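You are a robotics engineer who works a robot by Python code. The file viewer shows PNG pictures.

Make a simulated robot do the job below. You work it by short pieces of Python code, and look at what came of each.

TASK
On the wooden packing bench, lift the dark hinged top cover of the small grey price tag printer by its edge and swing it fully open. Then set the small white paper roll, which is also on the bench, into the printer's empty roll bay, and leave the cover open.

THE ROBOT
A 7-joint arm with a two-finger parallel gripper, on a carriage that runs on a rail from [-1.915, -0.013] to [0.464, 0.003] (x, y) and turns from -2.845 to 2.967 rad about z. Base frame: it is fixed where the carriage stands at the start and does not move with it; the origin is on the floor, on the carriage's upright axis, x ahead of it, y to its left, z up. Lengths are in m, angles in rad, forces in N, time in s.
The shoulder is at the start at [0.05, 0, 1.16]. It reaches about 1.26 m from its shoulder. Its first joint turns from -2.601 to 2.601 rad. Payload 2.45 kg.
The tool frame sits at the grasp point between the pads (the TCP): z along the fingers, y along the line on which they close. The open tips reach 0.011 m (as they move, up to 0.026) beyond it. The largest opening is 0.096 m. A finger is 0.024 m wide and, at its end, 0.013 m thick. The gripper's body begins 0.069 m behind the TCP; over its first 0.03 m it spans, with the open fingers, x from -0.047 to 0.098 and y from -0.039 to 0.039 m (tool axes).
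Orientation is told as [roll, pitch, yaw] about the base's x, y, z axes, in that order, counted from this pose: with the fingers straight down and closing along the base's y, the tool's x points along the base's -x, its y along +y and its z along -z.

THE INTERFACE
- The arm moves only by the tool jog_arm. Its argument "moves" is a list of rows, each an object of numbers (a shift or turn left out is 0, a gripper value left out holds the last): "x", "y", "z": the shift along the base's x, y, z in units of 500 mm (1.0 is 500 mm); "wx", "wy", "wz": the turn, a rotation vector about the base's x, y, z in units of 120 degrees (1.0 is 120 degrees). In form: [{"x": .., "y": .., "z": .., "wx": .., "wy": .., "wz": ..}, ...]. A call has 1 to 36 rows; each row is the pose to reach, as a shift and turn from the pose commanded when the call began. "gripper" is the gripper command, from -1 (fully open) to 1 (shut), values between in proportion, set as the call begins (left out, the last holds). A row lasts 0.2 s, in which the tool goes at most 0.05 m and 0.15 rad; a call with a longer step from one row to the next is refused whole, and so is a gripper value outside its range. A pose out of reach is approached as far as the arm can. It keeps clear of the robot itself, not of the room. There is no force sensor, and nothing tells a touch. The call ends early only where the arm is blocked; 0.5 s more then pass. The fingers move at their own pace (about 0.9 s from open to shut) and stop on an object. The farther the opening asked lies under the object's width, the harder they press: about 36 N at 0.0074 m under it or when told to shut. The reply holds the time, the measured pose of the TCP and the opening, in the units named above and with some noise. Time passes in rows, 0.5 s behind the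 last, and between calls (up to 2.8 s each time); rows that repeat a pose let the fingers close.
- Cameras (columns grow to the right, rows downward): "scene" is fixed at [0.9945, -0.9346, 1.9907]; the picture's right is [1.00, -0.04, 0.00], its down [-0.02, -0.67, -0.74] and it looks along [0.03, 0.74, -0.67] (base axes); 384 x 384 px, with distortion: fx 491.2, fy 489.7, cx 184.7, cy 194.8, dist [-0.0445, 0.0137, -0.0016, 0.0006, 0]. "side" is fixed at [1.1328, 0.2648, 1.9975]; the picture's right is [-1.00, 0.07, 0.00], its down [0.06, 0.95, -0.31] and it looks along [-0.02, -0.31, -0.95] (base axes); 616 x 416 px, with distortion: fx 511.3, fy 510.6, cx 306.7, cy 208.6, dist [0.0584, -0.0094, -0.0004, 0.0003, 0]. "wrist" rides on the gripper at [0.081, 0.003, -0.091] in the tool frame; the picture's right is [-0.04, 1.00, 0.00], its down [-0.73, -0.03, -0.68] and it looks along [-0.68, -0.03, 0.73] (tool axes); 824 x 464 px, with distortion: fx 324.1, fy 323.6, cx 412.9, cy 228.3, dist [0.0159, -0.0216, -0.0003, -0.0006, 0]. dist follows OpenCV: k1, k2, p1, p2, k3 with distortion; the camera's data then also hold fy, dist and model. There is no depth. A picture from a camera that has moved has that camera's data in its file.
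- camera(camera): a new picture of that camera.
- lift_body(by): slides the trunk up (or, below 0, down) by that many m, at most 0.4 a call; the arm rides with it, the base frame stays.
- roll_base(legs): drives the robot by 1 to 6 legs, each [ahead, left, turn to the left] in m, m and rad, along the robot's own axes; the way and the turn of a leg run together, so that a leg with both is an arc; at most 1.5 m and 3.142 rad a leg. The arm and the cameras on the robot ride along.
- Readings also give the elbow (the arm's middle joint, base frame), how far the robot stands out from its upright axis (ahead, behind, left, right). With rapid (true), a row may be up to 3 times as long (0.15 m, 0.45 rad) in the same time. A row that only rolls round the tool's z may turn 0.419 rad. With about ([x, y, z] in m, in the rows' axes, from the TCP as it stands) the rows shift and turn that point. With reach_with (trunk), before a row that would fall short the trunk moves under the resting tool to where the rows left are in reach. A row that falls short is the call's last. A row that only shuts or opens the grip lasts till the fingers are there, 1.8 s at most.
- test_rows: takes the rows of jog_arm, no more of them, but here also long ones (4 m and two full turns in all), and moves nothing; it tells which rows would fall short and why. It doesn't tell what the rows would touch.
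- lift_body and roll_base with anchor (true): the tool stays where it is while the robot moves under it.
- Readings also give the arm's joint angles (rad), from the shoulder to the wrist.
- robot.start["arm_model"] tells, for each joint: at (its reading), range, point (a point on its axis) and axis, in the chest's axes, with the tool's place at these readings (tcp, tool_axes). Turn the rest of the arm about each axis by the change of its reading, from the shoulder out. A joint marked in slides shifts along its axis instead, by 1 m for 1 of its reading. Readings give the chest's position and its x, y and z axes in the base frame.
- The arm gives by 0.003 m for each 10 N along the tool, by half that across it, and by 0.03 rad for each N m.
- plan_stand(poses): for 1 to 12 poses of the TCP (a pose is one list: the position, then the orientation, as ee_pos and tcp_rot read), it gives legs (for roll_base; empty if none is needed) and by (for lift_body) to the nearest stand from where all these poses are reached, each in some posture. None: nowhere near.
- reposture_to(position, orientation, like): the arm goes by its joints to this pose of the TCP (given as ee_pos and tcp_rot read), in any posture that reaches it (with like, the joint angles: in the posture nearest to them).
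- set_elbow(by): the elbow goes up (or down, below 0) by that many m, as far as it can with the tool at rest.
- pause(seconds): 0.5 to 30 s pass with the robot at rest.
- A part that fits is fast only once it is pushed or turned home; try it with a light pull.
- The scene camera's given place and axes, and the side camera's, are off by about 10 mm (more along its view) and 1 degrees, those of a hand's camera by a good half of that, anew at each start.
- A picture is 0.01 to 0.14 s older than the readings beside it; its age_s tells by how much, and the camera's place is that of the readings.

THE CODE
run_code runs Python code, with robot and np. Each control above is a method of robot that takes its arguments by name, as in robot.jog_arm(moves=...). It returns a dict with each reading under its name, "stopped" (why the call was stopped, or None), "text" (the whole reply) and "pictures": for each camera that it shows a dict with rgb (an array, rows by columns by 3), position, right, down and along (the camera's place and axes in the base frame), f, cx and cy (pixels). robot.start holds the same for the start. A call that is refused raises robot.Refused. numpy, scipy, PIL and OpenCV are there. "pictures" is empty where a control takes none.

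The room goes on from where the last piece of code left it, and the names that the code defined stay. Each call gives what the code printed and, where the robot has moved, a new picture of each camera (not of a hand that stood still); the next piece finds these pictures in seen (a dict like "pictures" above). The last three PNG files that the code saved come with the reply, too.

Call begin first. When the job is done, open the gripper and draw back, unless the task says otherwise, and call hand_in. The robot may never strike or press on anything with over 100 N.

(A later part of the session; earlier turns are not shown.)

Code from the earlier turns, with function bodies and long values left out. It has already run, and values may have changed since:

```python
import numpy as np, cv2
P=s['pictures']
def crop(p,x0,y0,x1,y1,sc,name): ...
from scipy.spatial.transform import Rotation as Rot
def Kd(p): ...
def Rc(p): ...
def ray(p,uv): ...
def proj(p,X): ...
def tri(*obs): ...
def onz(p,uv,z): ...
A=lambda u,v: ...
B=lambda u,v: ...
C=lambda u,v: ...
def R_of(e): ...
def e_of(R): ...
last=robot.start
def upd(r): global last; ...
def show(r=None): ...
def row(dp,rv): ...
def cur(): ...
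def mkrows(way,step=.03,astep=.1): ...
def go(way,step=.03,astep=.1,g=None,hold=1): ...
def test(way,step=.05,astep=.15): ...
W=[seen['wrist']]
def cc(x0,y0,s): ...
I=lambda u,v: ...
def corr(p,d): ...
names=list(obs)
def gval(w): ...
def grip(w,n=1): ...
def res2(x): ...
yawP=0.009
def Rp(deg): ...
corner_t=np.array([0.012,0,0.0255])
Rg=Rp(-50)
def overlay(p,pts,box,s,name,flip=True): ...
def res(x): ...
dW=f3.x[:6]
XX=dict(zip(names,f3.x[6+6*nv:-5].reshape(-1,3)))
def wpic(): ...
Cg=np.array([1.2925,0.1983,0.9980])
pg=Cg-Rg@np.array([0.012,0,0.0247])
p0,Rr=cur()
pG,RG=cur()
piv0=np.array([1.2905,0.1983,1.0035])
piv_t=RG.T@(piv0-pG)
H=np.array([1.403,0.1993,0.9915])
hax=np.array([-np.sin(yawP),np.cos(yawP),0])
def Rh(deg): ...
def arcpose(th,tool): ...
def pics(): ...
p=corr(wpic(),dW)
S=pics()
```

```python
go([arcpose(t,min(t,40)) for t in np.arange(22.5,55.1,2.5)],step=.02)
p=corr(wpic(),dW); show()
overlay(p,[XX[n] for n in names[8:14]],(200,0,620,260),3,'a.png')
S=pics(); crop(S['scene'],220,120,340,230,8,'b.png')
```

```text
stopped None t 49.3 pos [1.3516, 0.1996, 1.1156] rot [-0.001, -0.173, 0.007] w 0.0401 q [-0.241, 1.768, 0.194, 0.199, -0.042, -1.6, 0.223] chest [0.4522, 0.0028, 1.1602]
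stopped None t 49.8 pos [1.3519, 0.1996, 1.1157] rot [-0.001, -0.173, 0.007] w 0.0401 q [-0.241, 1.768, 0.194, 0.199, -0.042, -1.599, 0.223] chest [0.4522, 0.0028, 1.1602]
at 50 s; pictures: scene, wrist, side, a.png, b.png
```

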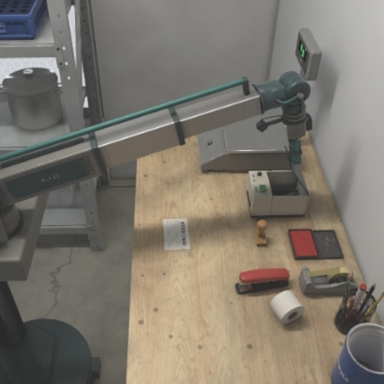

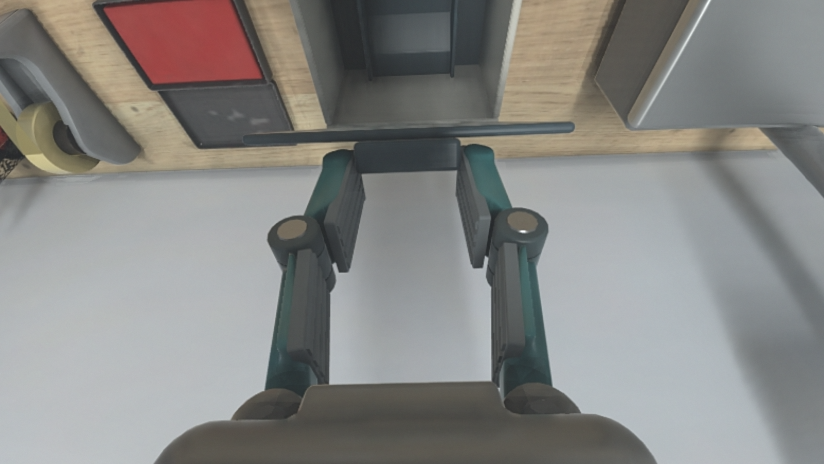

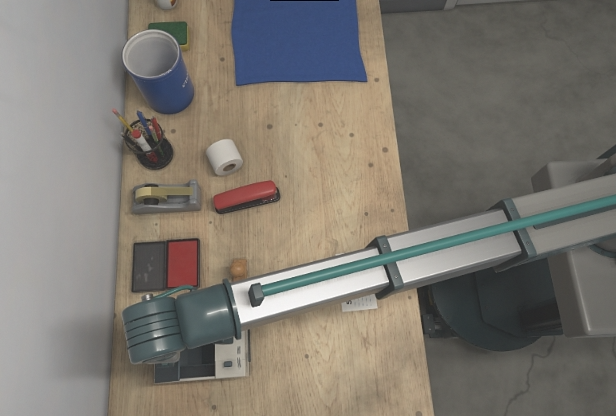

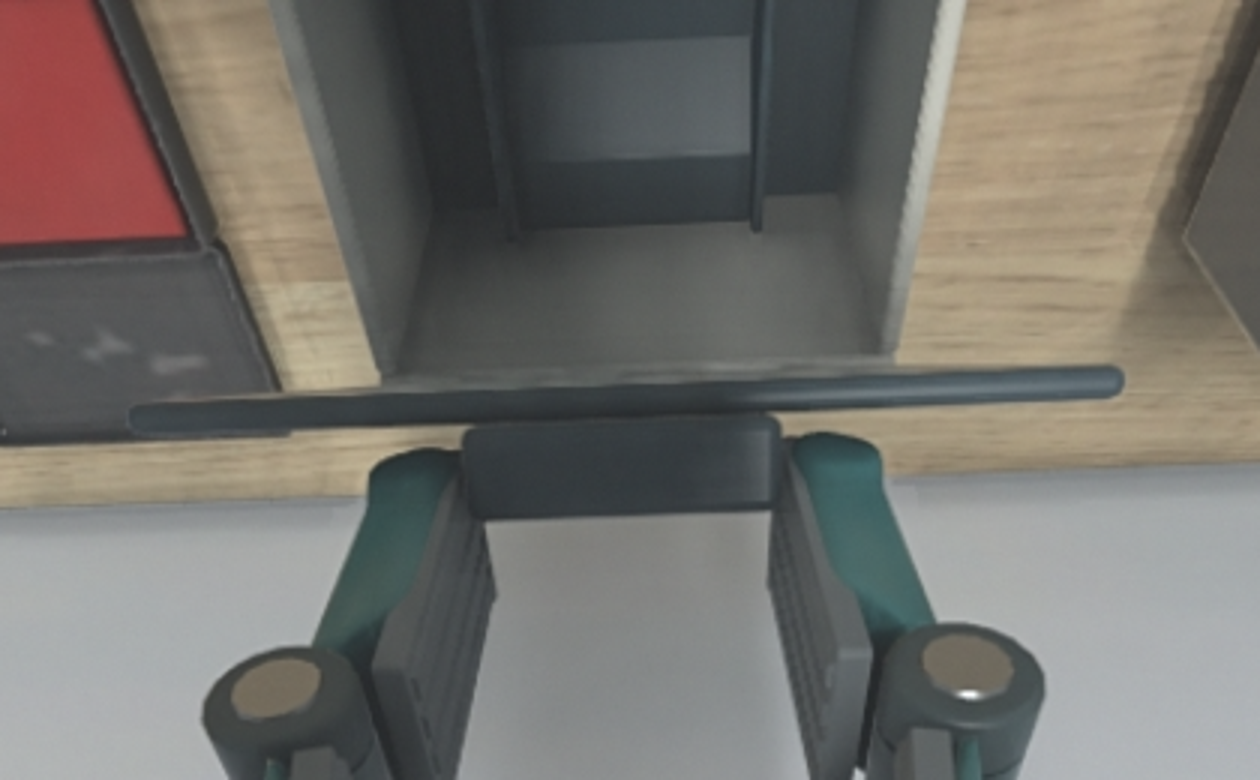

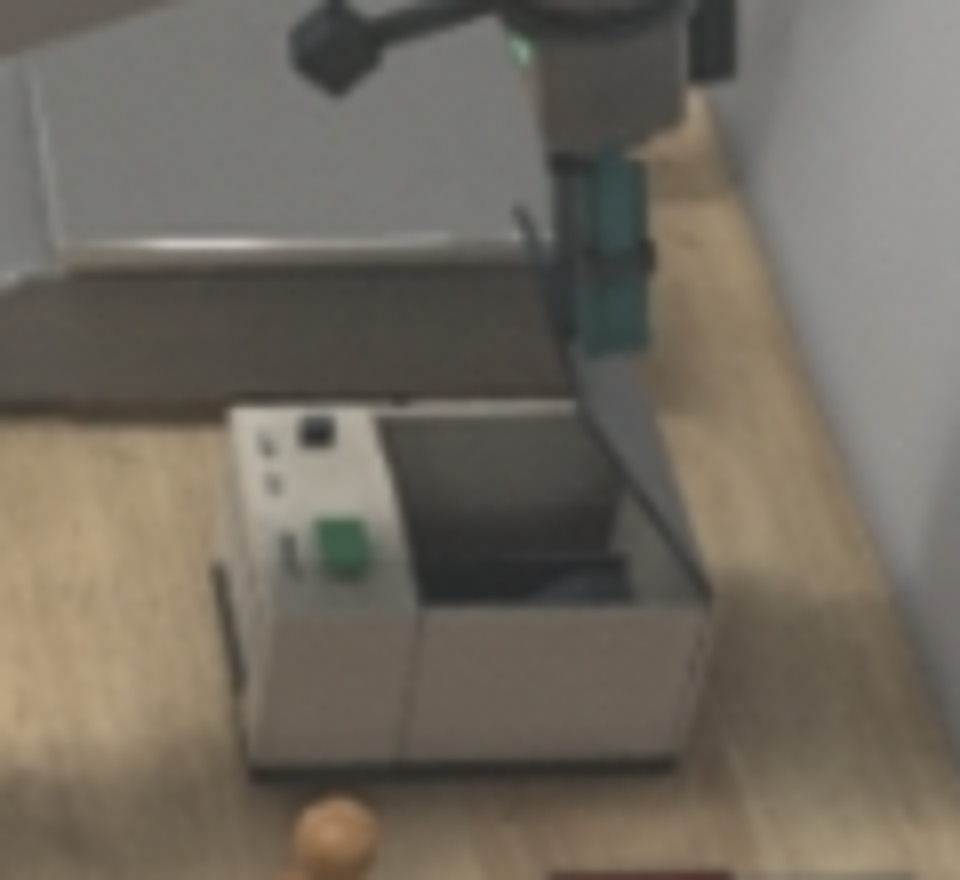

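```python
def shift(p,ref,box):
    x0,y0,x1,y1=box
    a=cv2.cvtColor(ref['rgb'],cv2.COLOR_RGB2GRAY).astype(np.float32); b=cv2.cvtColor(p['rgb'],cv2.COLOR_RGB2GRAY).astype(np.float32)
    M=np.array([[1,0,x0],[0,1,y0]],np.float32)
    c,M=cv2.findTransformECC(a[y0:y1,x0:x1],b,M,cv2.MOTION_TRANSLATION,(3,100,1e-5),None,1)
    return np.round([M[0,2]-x0,M[1,2]-y0,c],2)
def chk():
    S=pics()
    print('front',shift(S['scene'],P['scene'],(243,168,264,220)),'rear',shift(S['scene'],P['scene'],(285,200,313,220)),'stamp',shift(S['scene'],P['scene'],(252,219,272,250)))
    return S
chk()
go([arcpose(t,40+(t-55)/35*5) for t in np.arange(57.5,90.1,2.5)],step=.02)
p=corr(wpic(),dW); show()
overlay(p,[],(200,0,620,260),3,'a.png')
S=chk(); crop(S['scene'],220,120,340,230,8,'b.png')
```

```text
front [-0.18 -0.13  0.83] rear [0.53 0.5  0.85] stamp [0.1  0.34 0.75]
stopped None t 53.0 pos [1.4263, 0.2, 1.1226] rot [-0.002, -0.09, 0.01] w 0.0395 q [-0.218, 1.761, 0.237, 0.243, -0.021, -1.674, 0.201] chest [0.4531, 0.0021, 1.1602]
stopped None t 53.5 pos [1.4264, 0.2, 1.1226] rot [-0.002, -0.09, 0.01] w 0.0395 q [-0.218, 1.761, 0.237, 0.243, -0.021, -1.674, 0.201] chest [0.4531, 0.0021, 1.1602]
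front [-0.07 -0.13  0.89] rear [0.93 0.67 0.77] stamp [-0.02  0.28  0.65]
at 54 s; pictures: scene, wrist, side, a.png, b.png
```

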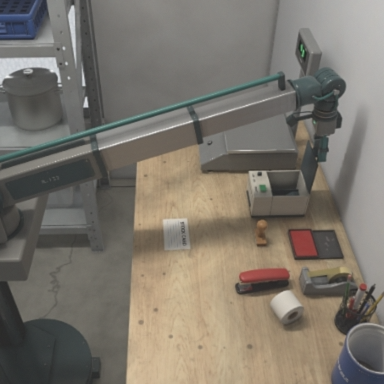

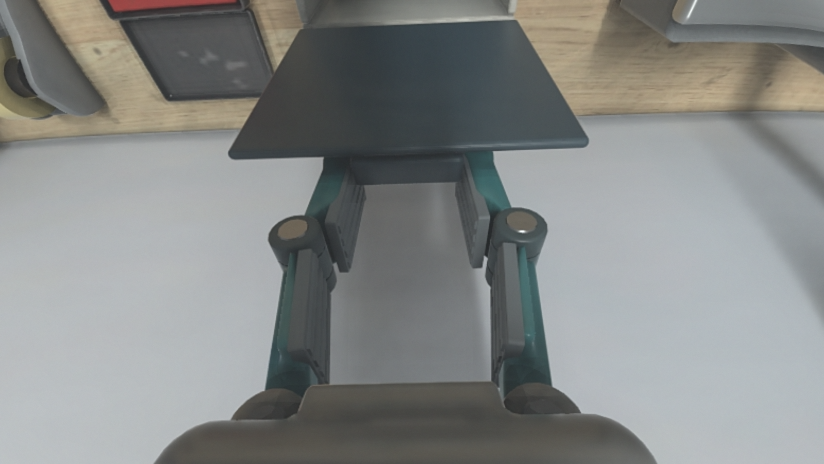

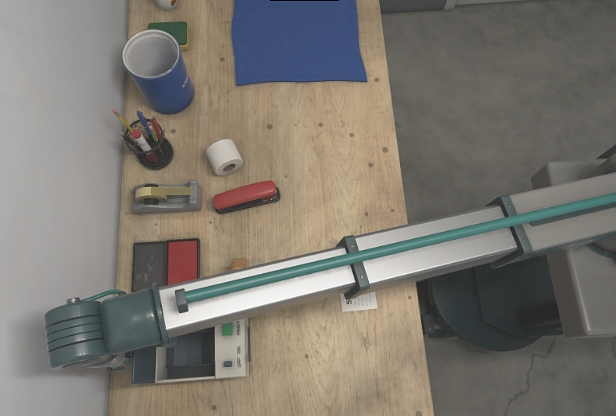

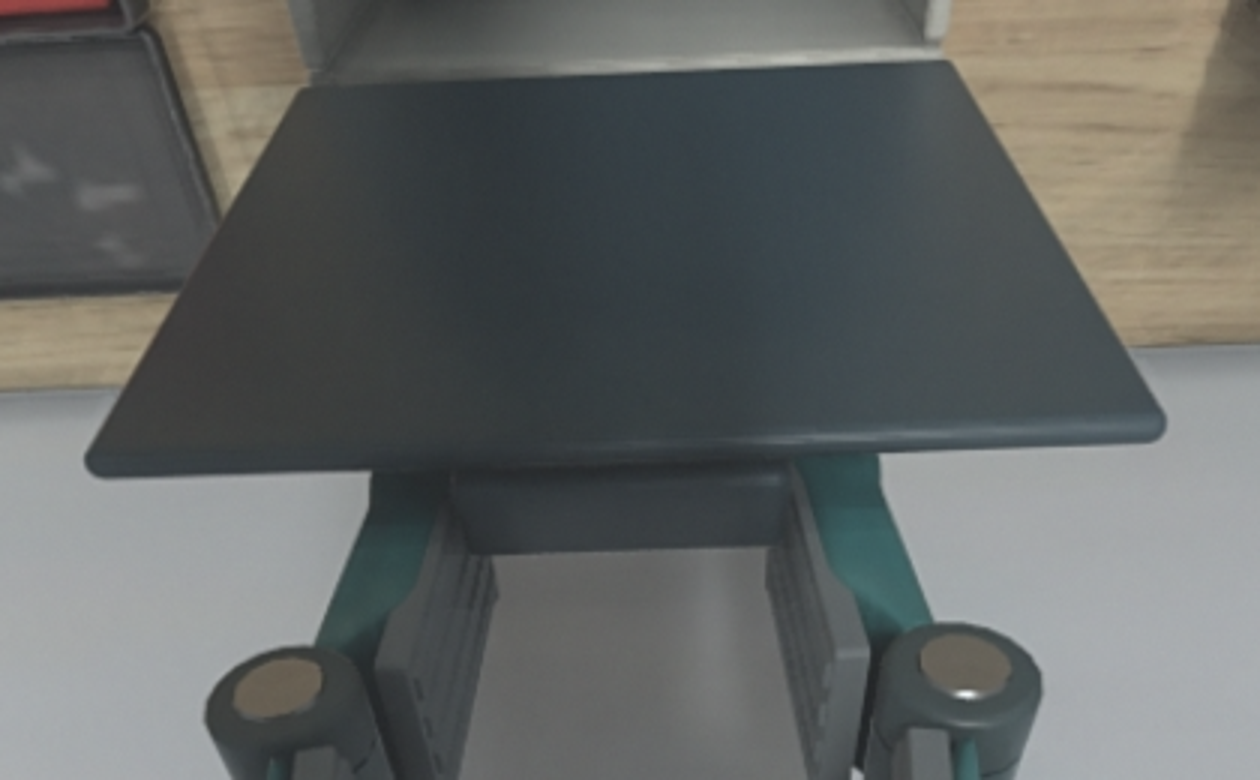

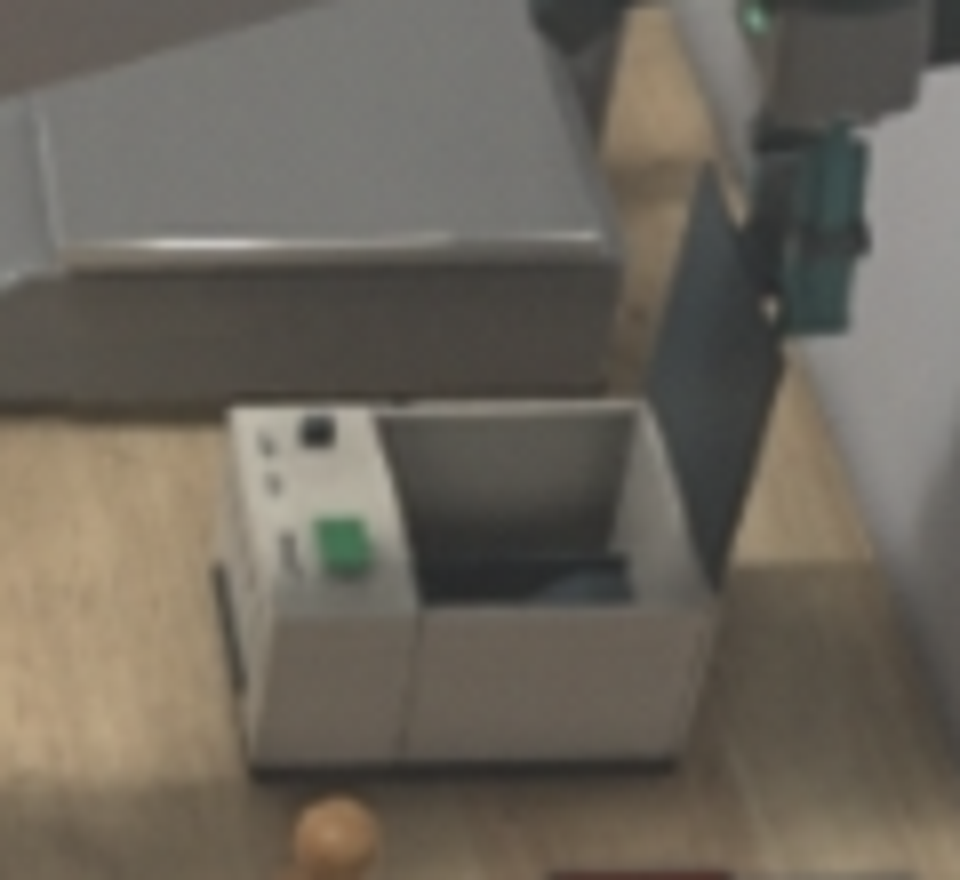

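```python
def pair(p,uvL,uvR,wid=0.1238):
    o,a=ray(p,uvL); _,b=ray(p,uvR)
    s=np.linalg.lstsq(np.c_[-a,b],hax*wid,rcond=None)[0]
    return o+(a*s[0]+b*s[1])/2
c8=cc(200,0,3)
top=pair(p,c8(85,462),c8(1167,422)); bot=pair(p,c8(301,88),c8(950,60))
print(top,bot,np.linalg.norm(top-bot),np.rad2deg(np.arctan2(top[2]-bot[2],-(top[0]-bot[0]))))
print('rear wall top inner',pair(p,c8(306,72),c8(943,43),0.123))
print('tab',pair(p,c8(452,476),c8(793,468),0.040),pair(p,c8(470,553),c8(786,545),0.040))
p0,Rr=cur(); print('piv',p0+Rr@piv_t,'corner',p0+Rr@corner_t)
```

```text
[1.408  0.1983 1.1101] [1.4039 0.1984 0.9944] 0.11585570693611952 92.02580771628374
rear wall top inner [1.4024 0.1983 0.9894]
tab [1.4118 0.1984 1.1104] [1.4236 0.1986 1.1102]
piv [1.418  0.2    1.1023] corner [1.4167 0.1999 1.0961]
at 54 s; pictures: none, as the robot has not moved
```

```python
H=np.array([1.4055,0.1993,0.9915])
pB,RB=cur(); pivB=np.array([1.420,0.2,1.1065]); pivB_t=RB.T@(pivB-pB)
def arc2(th):
    d=th-92; pv=H+Rh(d)@(pivB-H); R=Rh(-0.35*d)@RB
    return pv-R@pivB_t,R
Sref=pics()
def chk2():
    S=pics()
    a=shift(S['side'],Sref['side'],(218,352,252,382)); b=shift(S['scene'],Sref['scene'],(243,168,272,220))
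    print('  side',a,'scene',b, 'out',last['stands out'][0]+last['robot x, y, heading'][0]); return S,a,b
chk2()
for th in [95,98,101,104]:
    go([arc2(th-1.5),arc2(th)]); p=corr(wpic(),dW); S,a,b=chk2(); print(th)
    if abs(a[0])>.4 or abs(b[1])>.4: break
overlay(p,[],(200,0,620,260),3,'a.png'); crop(S['scene'],220,120,340,230,8,'b.png')
```

```text
side [-0.    0.01  1.  ] scene [0.   0.01 1.  ] out 1.4678999999999998
stopped None t 54.4 pos [1.4328, 0.1997, 1.121] rot [-0.001, -0.104, 0.008] w 0.0395 q [-0.216, 1.759, 0.239, 0.244, -0.021, -1.656, 0.201] chest [0.4532, 0.0021, 1.1602]
  side [-0.02  0.03  1.  ] scene [0.01 0.02 1.  ] out 1.4729
95
stopped None t 55.7 pos [1.4361, 0.1984, 1.1196] rot [-0.003, -0.128, 0.008] w 0.0395 q [-0.218, 1.758, 0.239, 0.244, -0.03, -1.634, 0.202] chest [0.4533, 0.0021, 1.1602]
  side [-0.04  0.07  1.  ] scene [0.   0.01 1.  ] out 1.4758999999999998
98
stopped None t 57.1 pos [1.4426, 0.2, 1.1191] rot [-0.004, -0.145, 0.009] w 0.0395 q [-0.218, 1.754, 0.241, 0.246, -0.033, -1.613, 0.202] chest [0.4535, 0.0018, 1.1602]
  side [-0.03  0.07  1.  ] scene [0.   0.01 1.  ] out 1.4809
101
stopped None t 58.4 pos [1.4499, 0.1988, 1.1168] rot [-0.002, -0.161, 0.015] w 0.0395 q [-0.216, 1.751, 0.241, 0.246, -0.035, -1.595, 0.195] chest [0.4534, 0.0017, 1.1602]
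  side [-0.02  0.06  1.  ] scene [ 0.01 -0.01  1.  ] out 1.4859
104
at 59 s; pictures: scene, wrist, side, a.png, b.png
```

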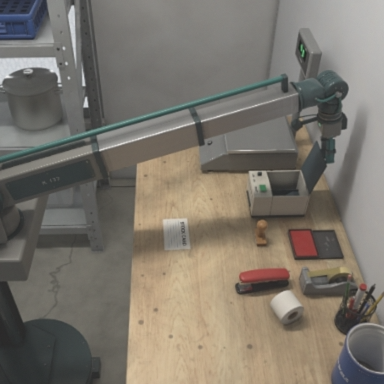

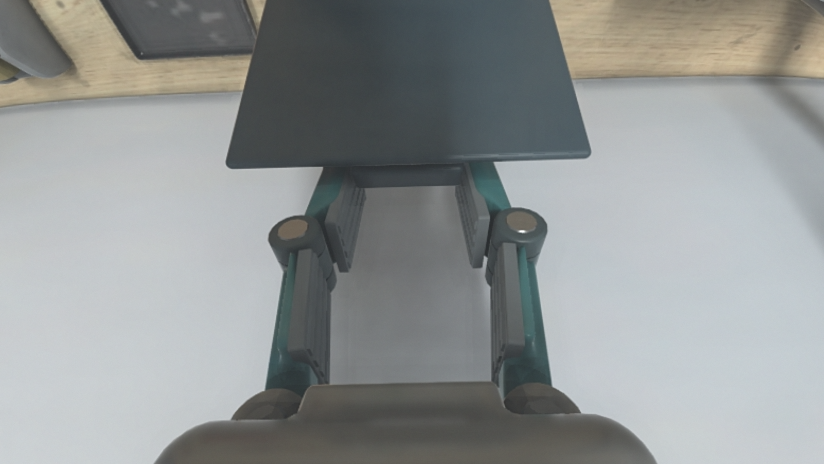

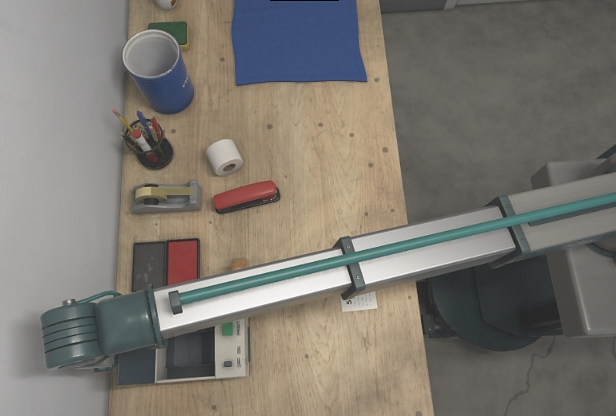

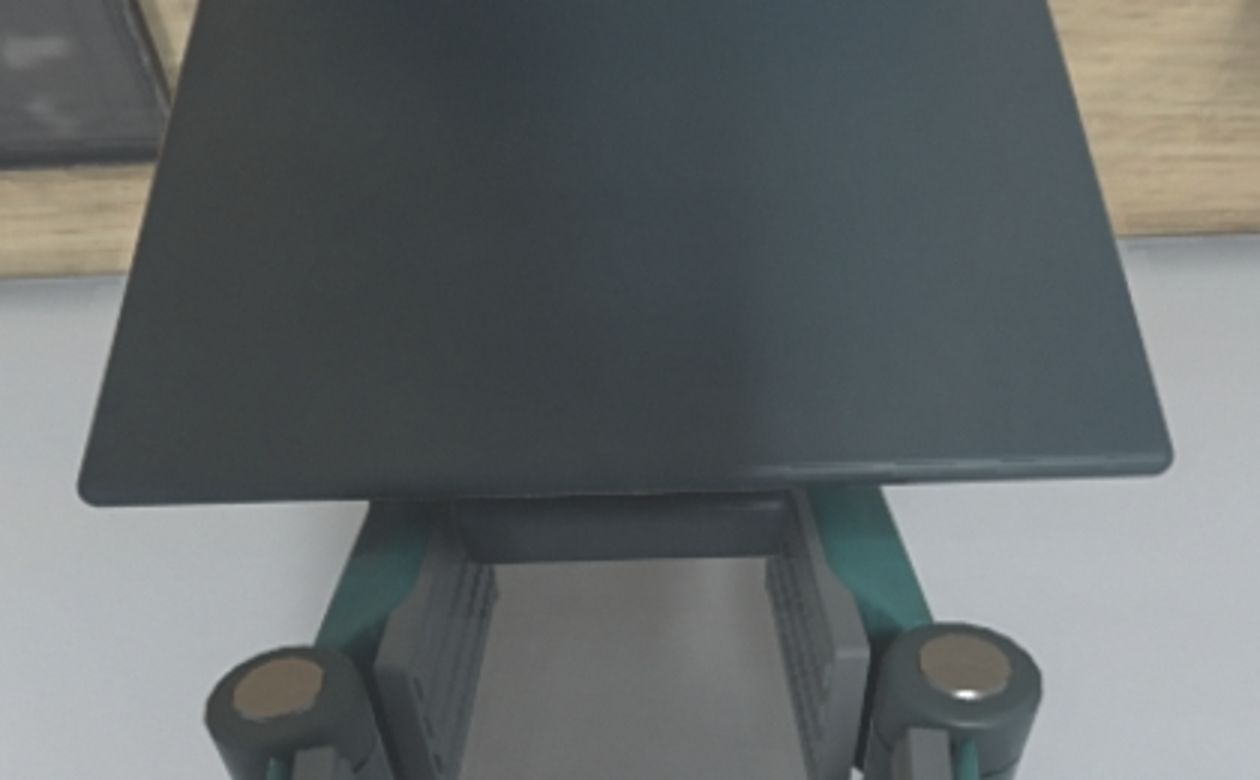

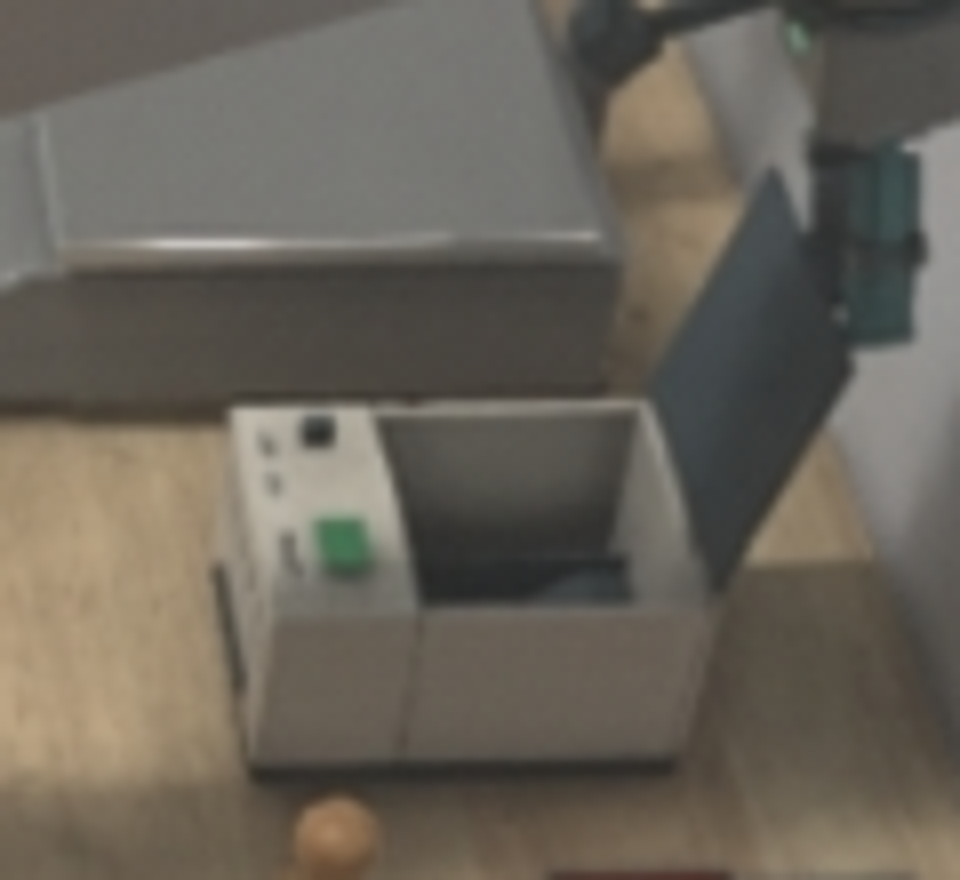

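```python
def ang(top): return np.rad2deg(np.arctan2(top[2]-H[2],-(top[0]-H[0])))
top=pair(p,c8(78,490),c8(1174,455)); print(top,ang(top),np.linalg.norm(top-H))
for th in [106,108,110,112]:
    go([arc2(th-1),arc2(th)]); p=corr(wpic(),dW); S,a,b=chk2(); print(th)
    if abs(a[0])>.3 or abs(b[1])>.3: break
overlay(p,[],(200,0,620,260),3,'a.png'); crop(S['scene'],220,120,340,230,8,'b.png')
```

```text
[1.4334 0.1993 1.107 ] 103.5803328871921 0.11882508918776746
stopped None t 59.9 pos [1.4516, 0.1997, 1.116] rot [-0.005, -0.171, 0.014] w 0.0395 q [-0.218, 1.751, 0.241, 0.246, -0.038, -1.585, 0.197] chest [0.4536, 0.0024, 1.1598]
  side [-0.24 -0.38  0.98] scene [0.24 0.05 1.  ] out 1.4859
106
stopped None t 61.2 pos [1.4552, 0.1992, 1.1164] rot [-0.003, -0.183, 0.01] w 0.0395 q [-0.218, 1.749, 0.241, 0.246, -0.04, -1.571, 0.201] chest [0.4536, 0.0024, 1.1598]
  side [-1.21 -1.36  0.95] scene [ 1.01 -0.11  0.99] out 1.4889000000000001
108
at 62 s; pictures: scene, wrist, side, a.png, b.png
```

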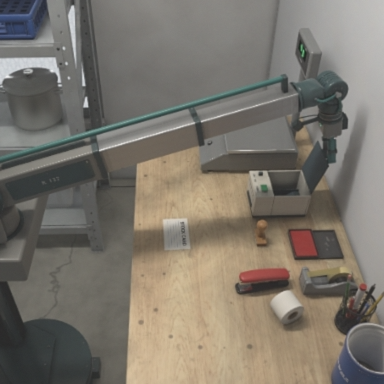

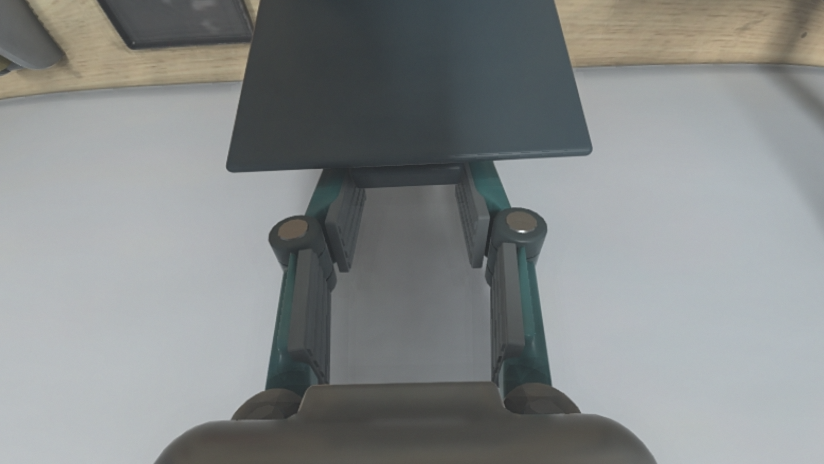

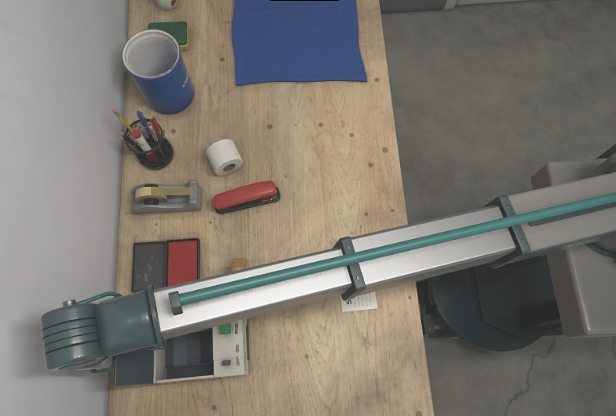

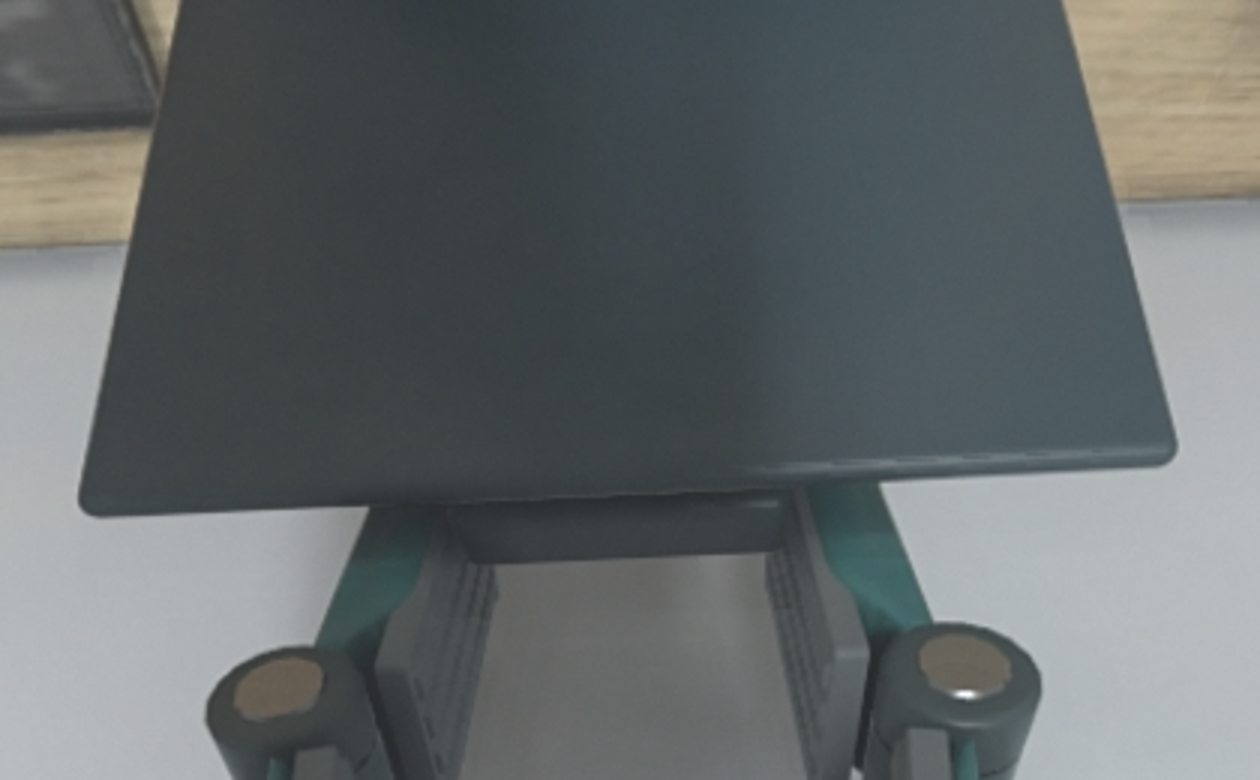

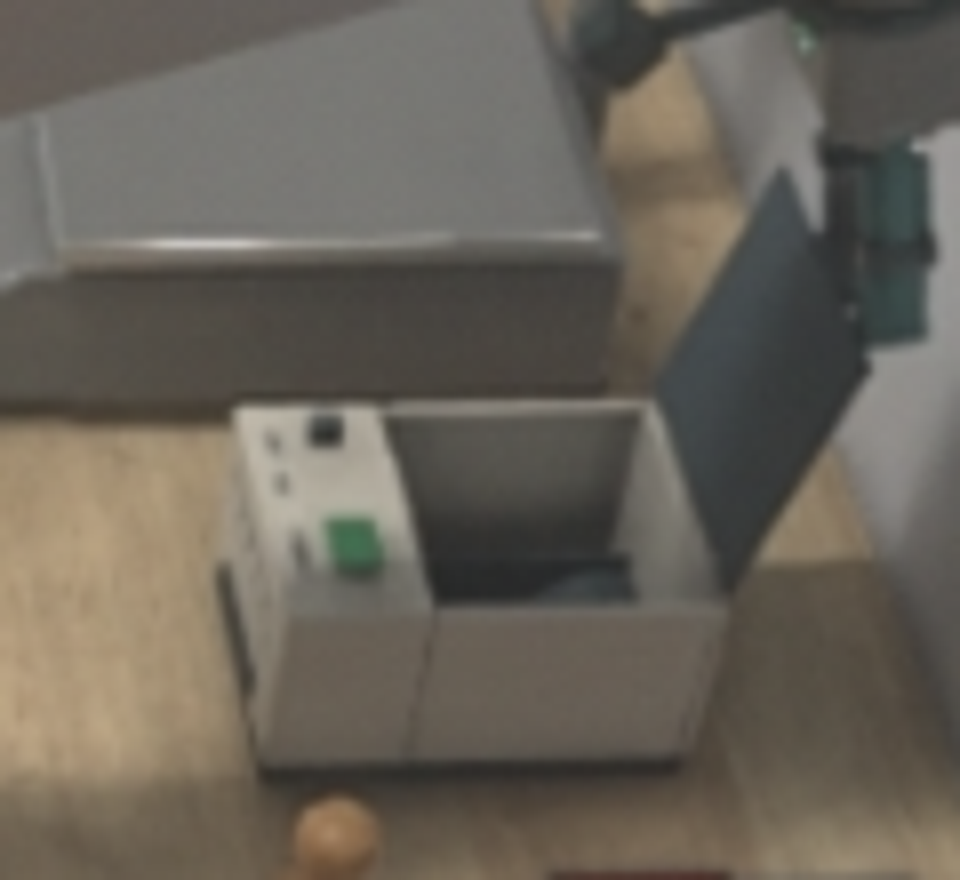

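```python
go([arc2(107.3),arc2(106.6)]); wpic(); chk2()
grip(0.046,2); wpic(); chk2()
grip(0.058,2); p=corr(wpic(),dW); S,a,b=chk2()
overlay(p,[],(200,0,620,260),3,'a.png'); crop(S['scene'],220,120,340,230,8,'b.png')
```

```text
stopped None t 62.4 pos [1.4534, 0.1994, 1.1162] rot [-0.002, -0.187, 0.011] w 0.0395 q [-0.218, 1.749, 0.241, 0.246, -0.04, -1.567, 0.201] chest [0.4534, 0.0022, 1.1598]
  side [-0.84 -1.61  0.97] scene [0.82 0.27 0.99] out 1.4868999999999999
stopped None t 64.1 pos [1.4565, 0.2036, 1.1135] rot [-0.002, -0.187, 0.003] w 0.0459 q [-0.22, 1.747, 0.241, 0.246, -0.042, -1.566, 0.209] chest [0.4544, 0.0037, 1.1603]
  side [-0.66 -2.43  0.97] scene [0.78 0.75 0.98] out 1.4889000000000001
stopped None t 65.6 pos [1.4562, 0.2033, 1.1137] rot [-0.002, -0.187, 0.003] w 0.0581 q [-0.22, 1.747, 0.241, 0.246, -0.042, -1.566, 0.209] chest [0.4542, 0.0036, 1.1603]
  side [-0.64 -2.46  0.97] scene [0.78 0.76 0.98] out 1.4889000000000001
at 66 s; pictures: scene, wrist, side, a.png, b.png
```

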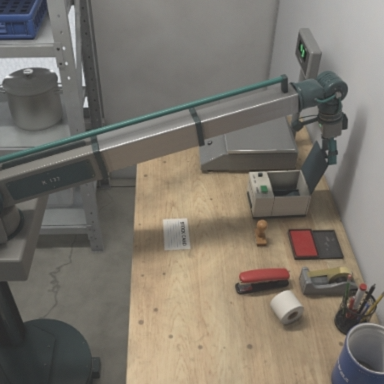

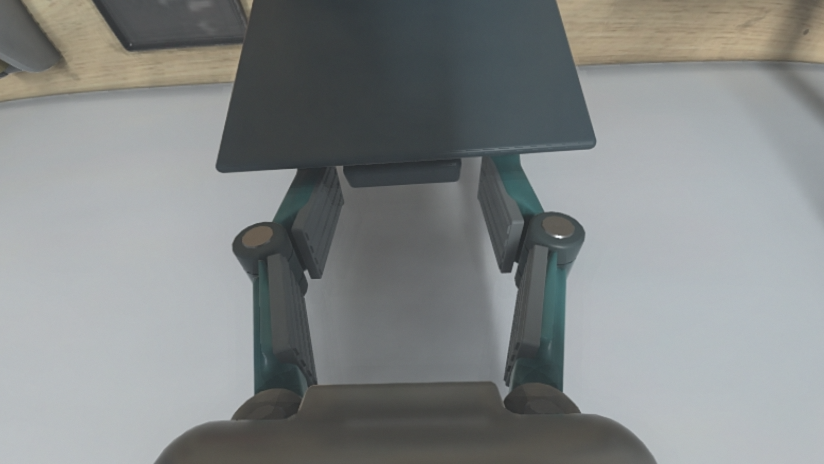

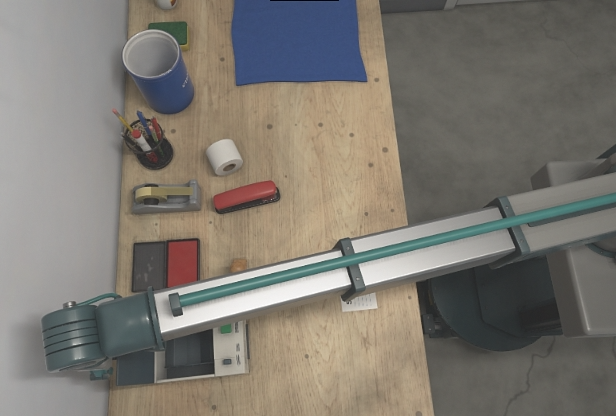

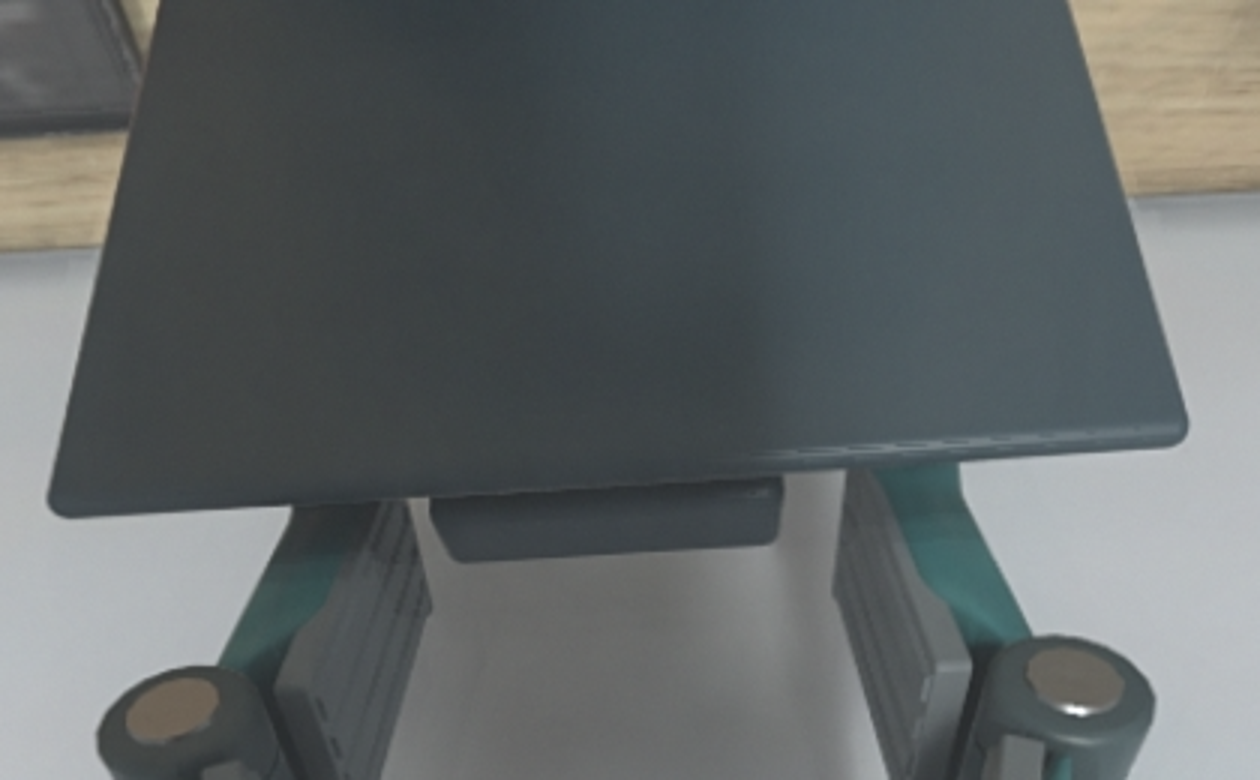

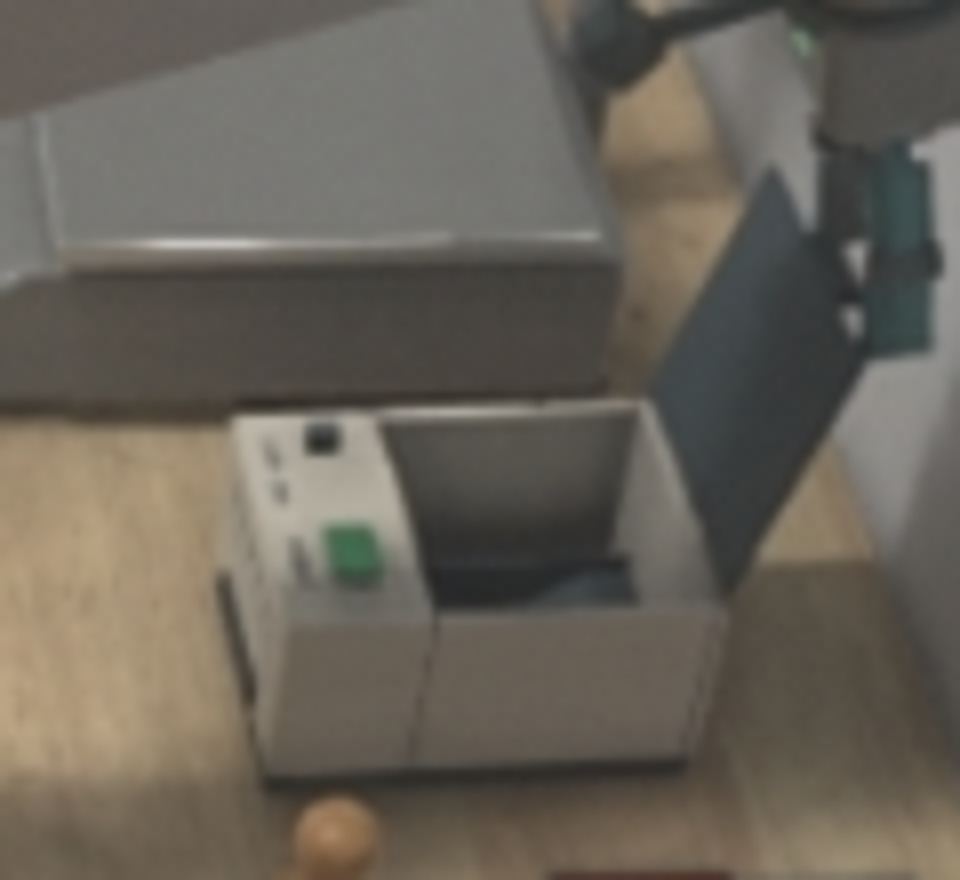

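```python
p0,Rr=cur()
go([(p0+[0.002,0,0.015],Rr),(p0+[0.002,0,0.05],Rr)],step=.008)
go([([1.36,0.198,1.17],R_of([0,0,0])),([1.33,0.197,1.10],R_of([0,0.25,0]))],step=.02,g=-1)
p=corr(wpic(),dW); B1=p; S,a,b=chk2()
overlay(p,[],(270,30,550,330),3.5,'a.png'); crop(S['scene'],220,120,340,230,8,'b.png')
```

```text
stopped None t 68.2 pos [1.4585, 0.2024, 1.164] rot [-0.002, -0.187, 0.003] w 0.0581 q [-0.218, 1.799, 0.248, 0.253, -0.042, -1.616, 0.206] chest [0.4542, 0.0037, 1.1603]
stopped None t 70.6 pos [1.3293, 0.1973, 1.0991] rot [0.006, 0.248, 0.002] w 0.0961 q [-0.22, 1.737, 0.223, 0.227, 0.065, -1.977, 0.232] chest [0.4541, 0.0036, 1.1603]
  side [-0.67 -2.46  0.97] scene [0.76 0.75 0.97] out 1.4369
at 71 s; pictures: scene, wrist, side, a.png, b.png
```

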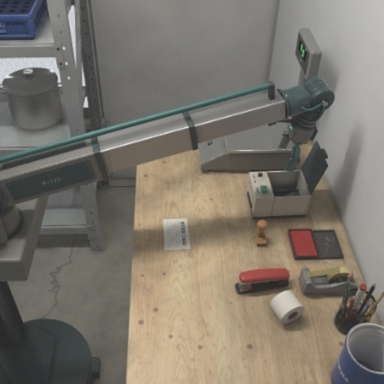

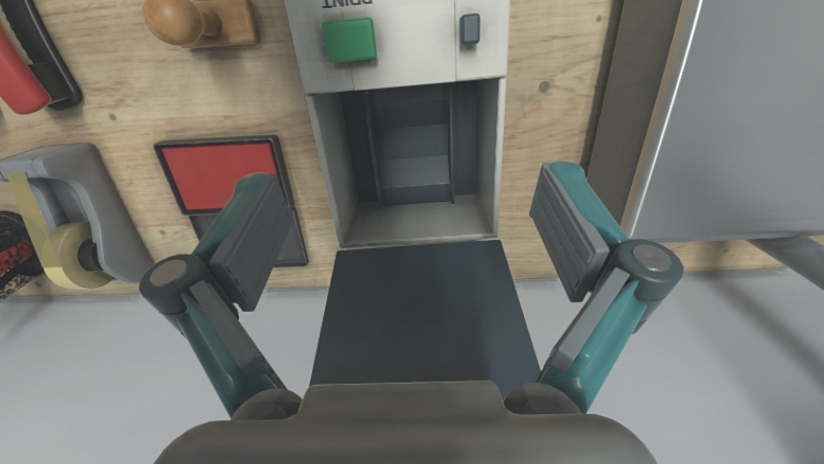

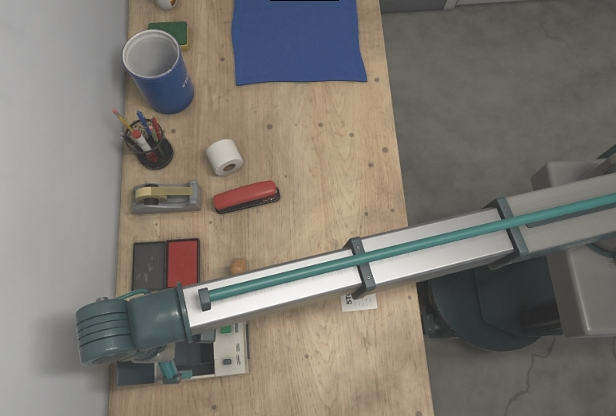

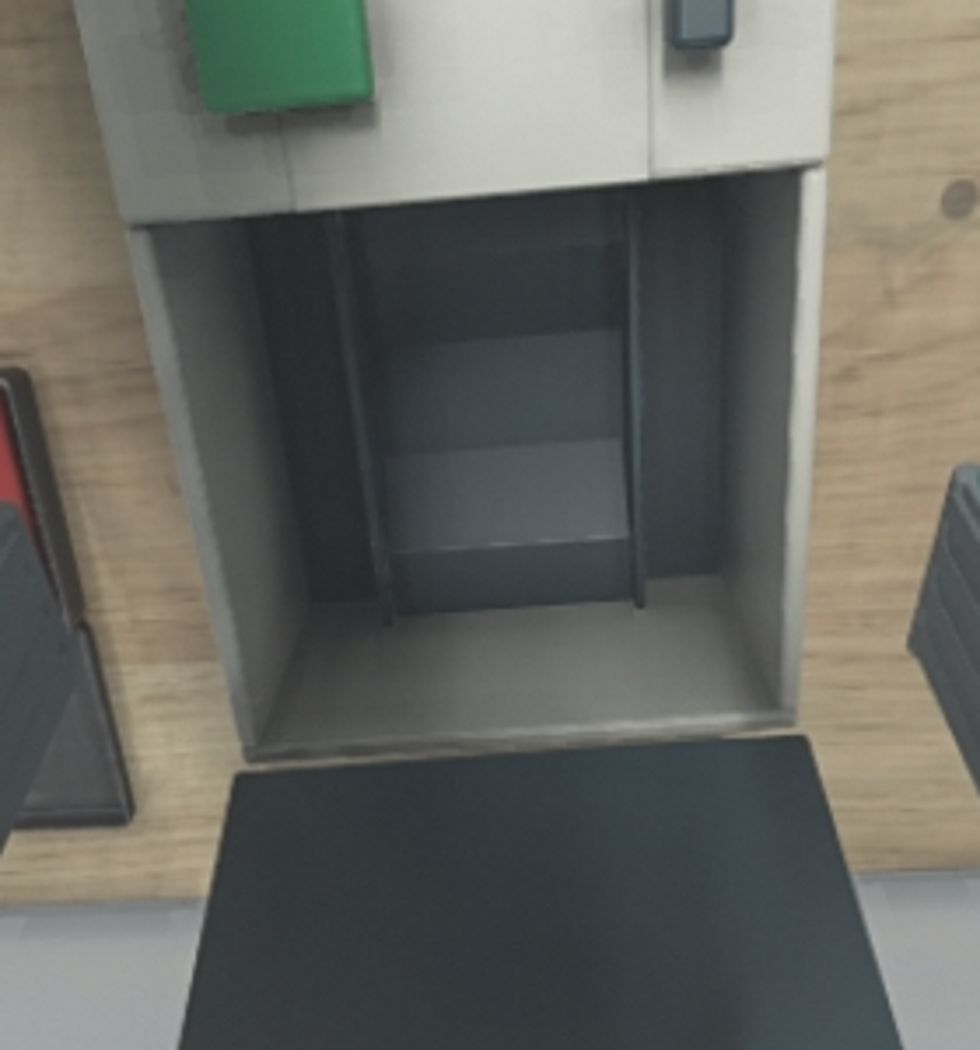

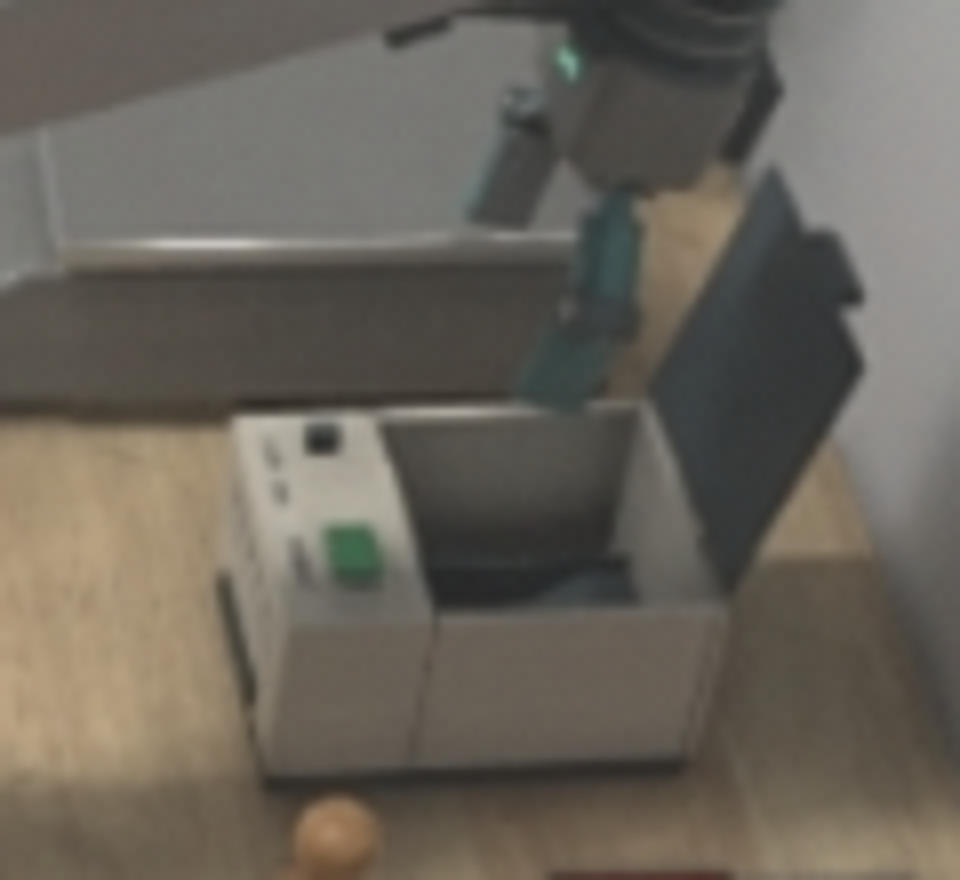

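```python
def bright(p,g=0.6):
    q=dict(p); q['rgb']=(255*(p['rgb']/255.)**g).astype(np.uint8); return q
go([([1.32,0.19,1.12],R_of([0,0,0.3])),([1.32,0.185,1.08],R_of([-0.2,0,np.pi/2]))],astep=.12)
B2=corr(wpic(),dW); overlay(bright(B2),[],(240,30,560,300),4,'a.png')
go([([1.32,0.19,1.10],R_of([0,0,0.0])),([1.32,0.205,1.08],R_of([0.2,0,-np.pi/2]))],astep=.12)
B3=corr(wpic(),dW); overlay(bright(B3),[],(280,30,600,300),4,'b.png')
overlay(bright(B1),[],(290,60,530,280),5,'c.png')
```

```text
stopped None t 74.9 pos [1.3187, 0.184, 1.081] rot [-0.207, -0.002, 1.569] w 0.0961 q [-0.236, 1.737, 0.169, 0.175, -0.045, -1.538, -1.34] chest [0.4542, 0.0036, 1.1603]
stopped None t 81.6 pos [1.3202, 0.2057, 1.0798] rot [0.206, 0.004, -1.571] w 0.0961 q [-0.26, 1.735, 0.173, 0.176, -0.049, -1.536, 1.824] chest [0.4542, 0.0037, 1.1603]
at 82 s; pictures: scene, wrist, side, a.png, b.png, c.png
```

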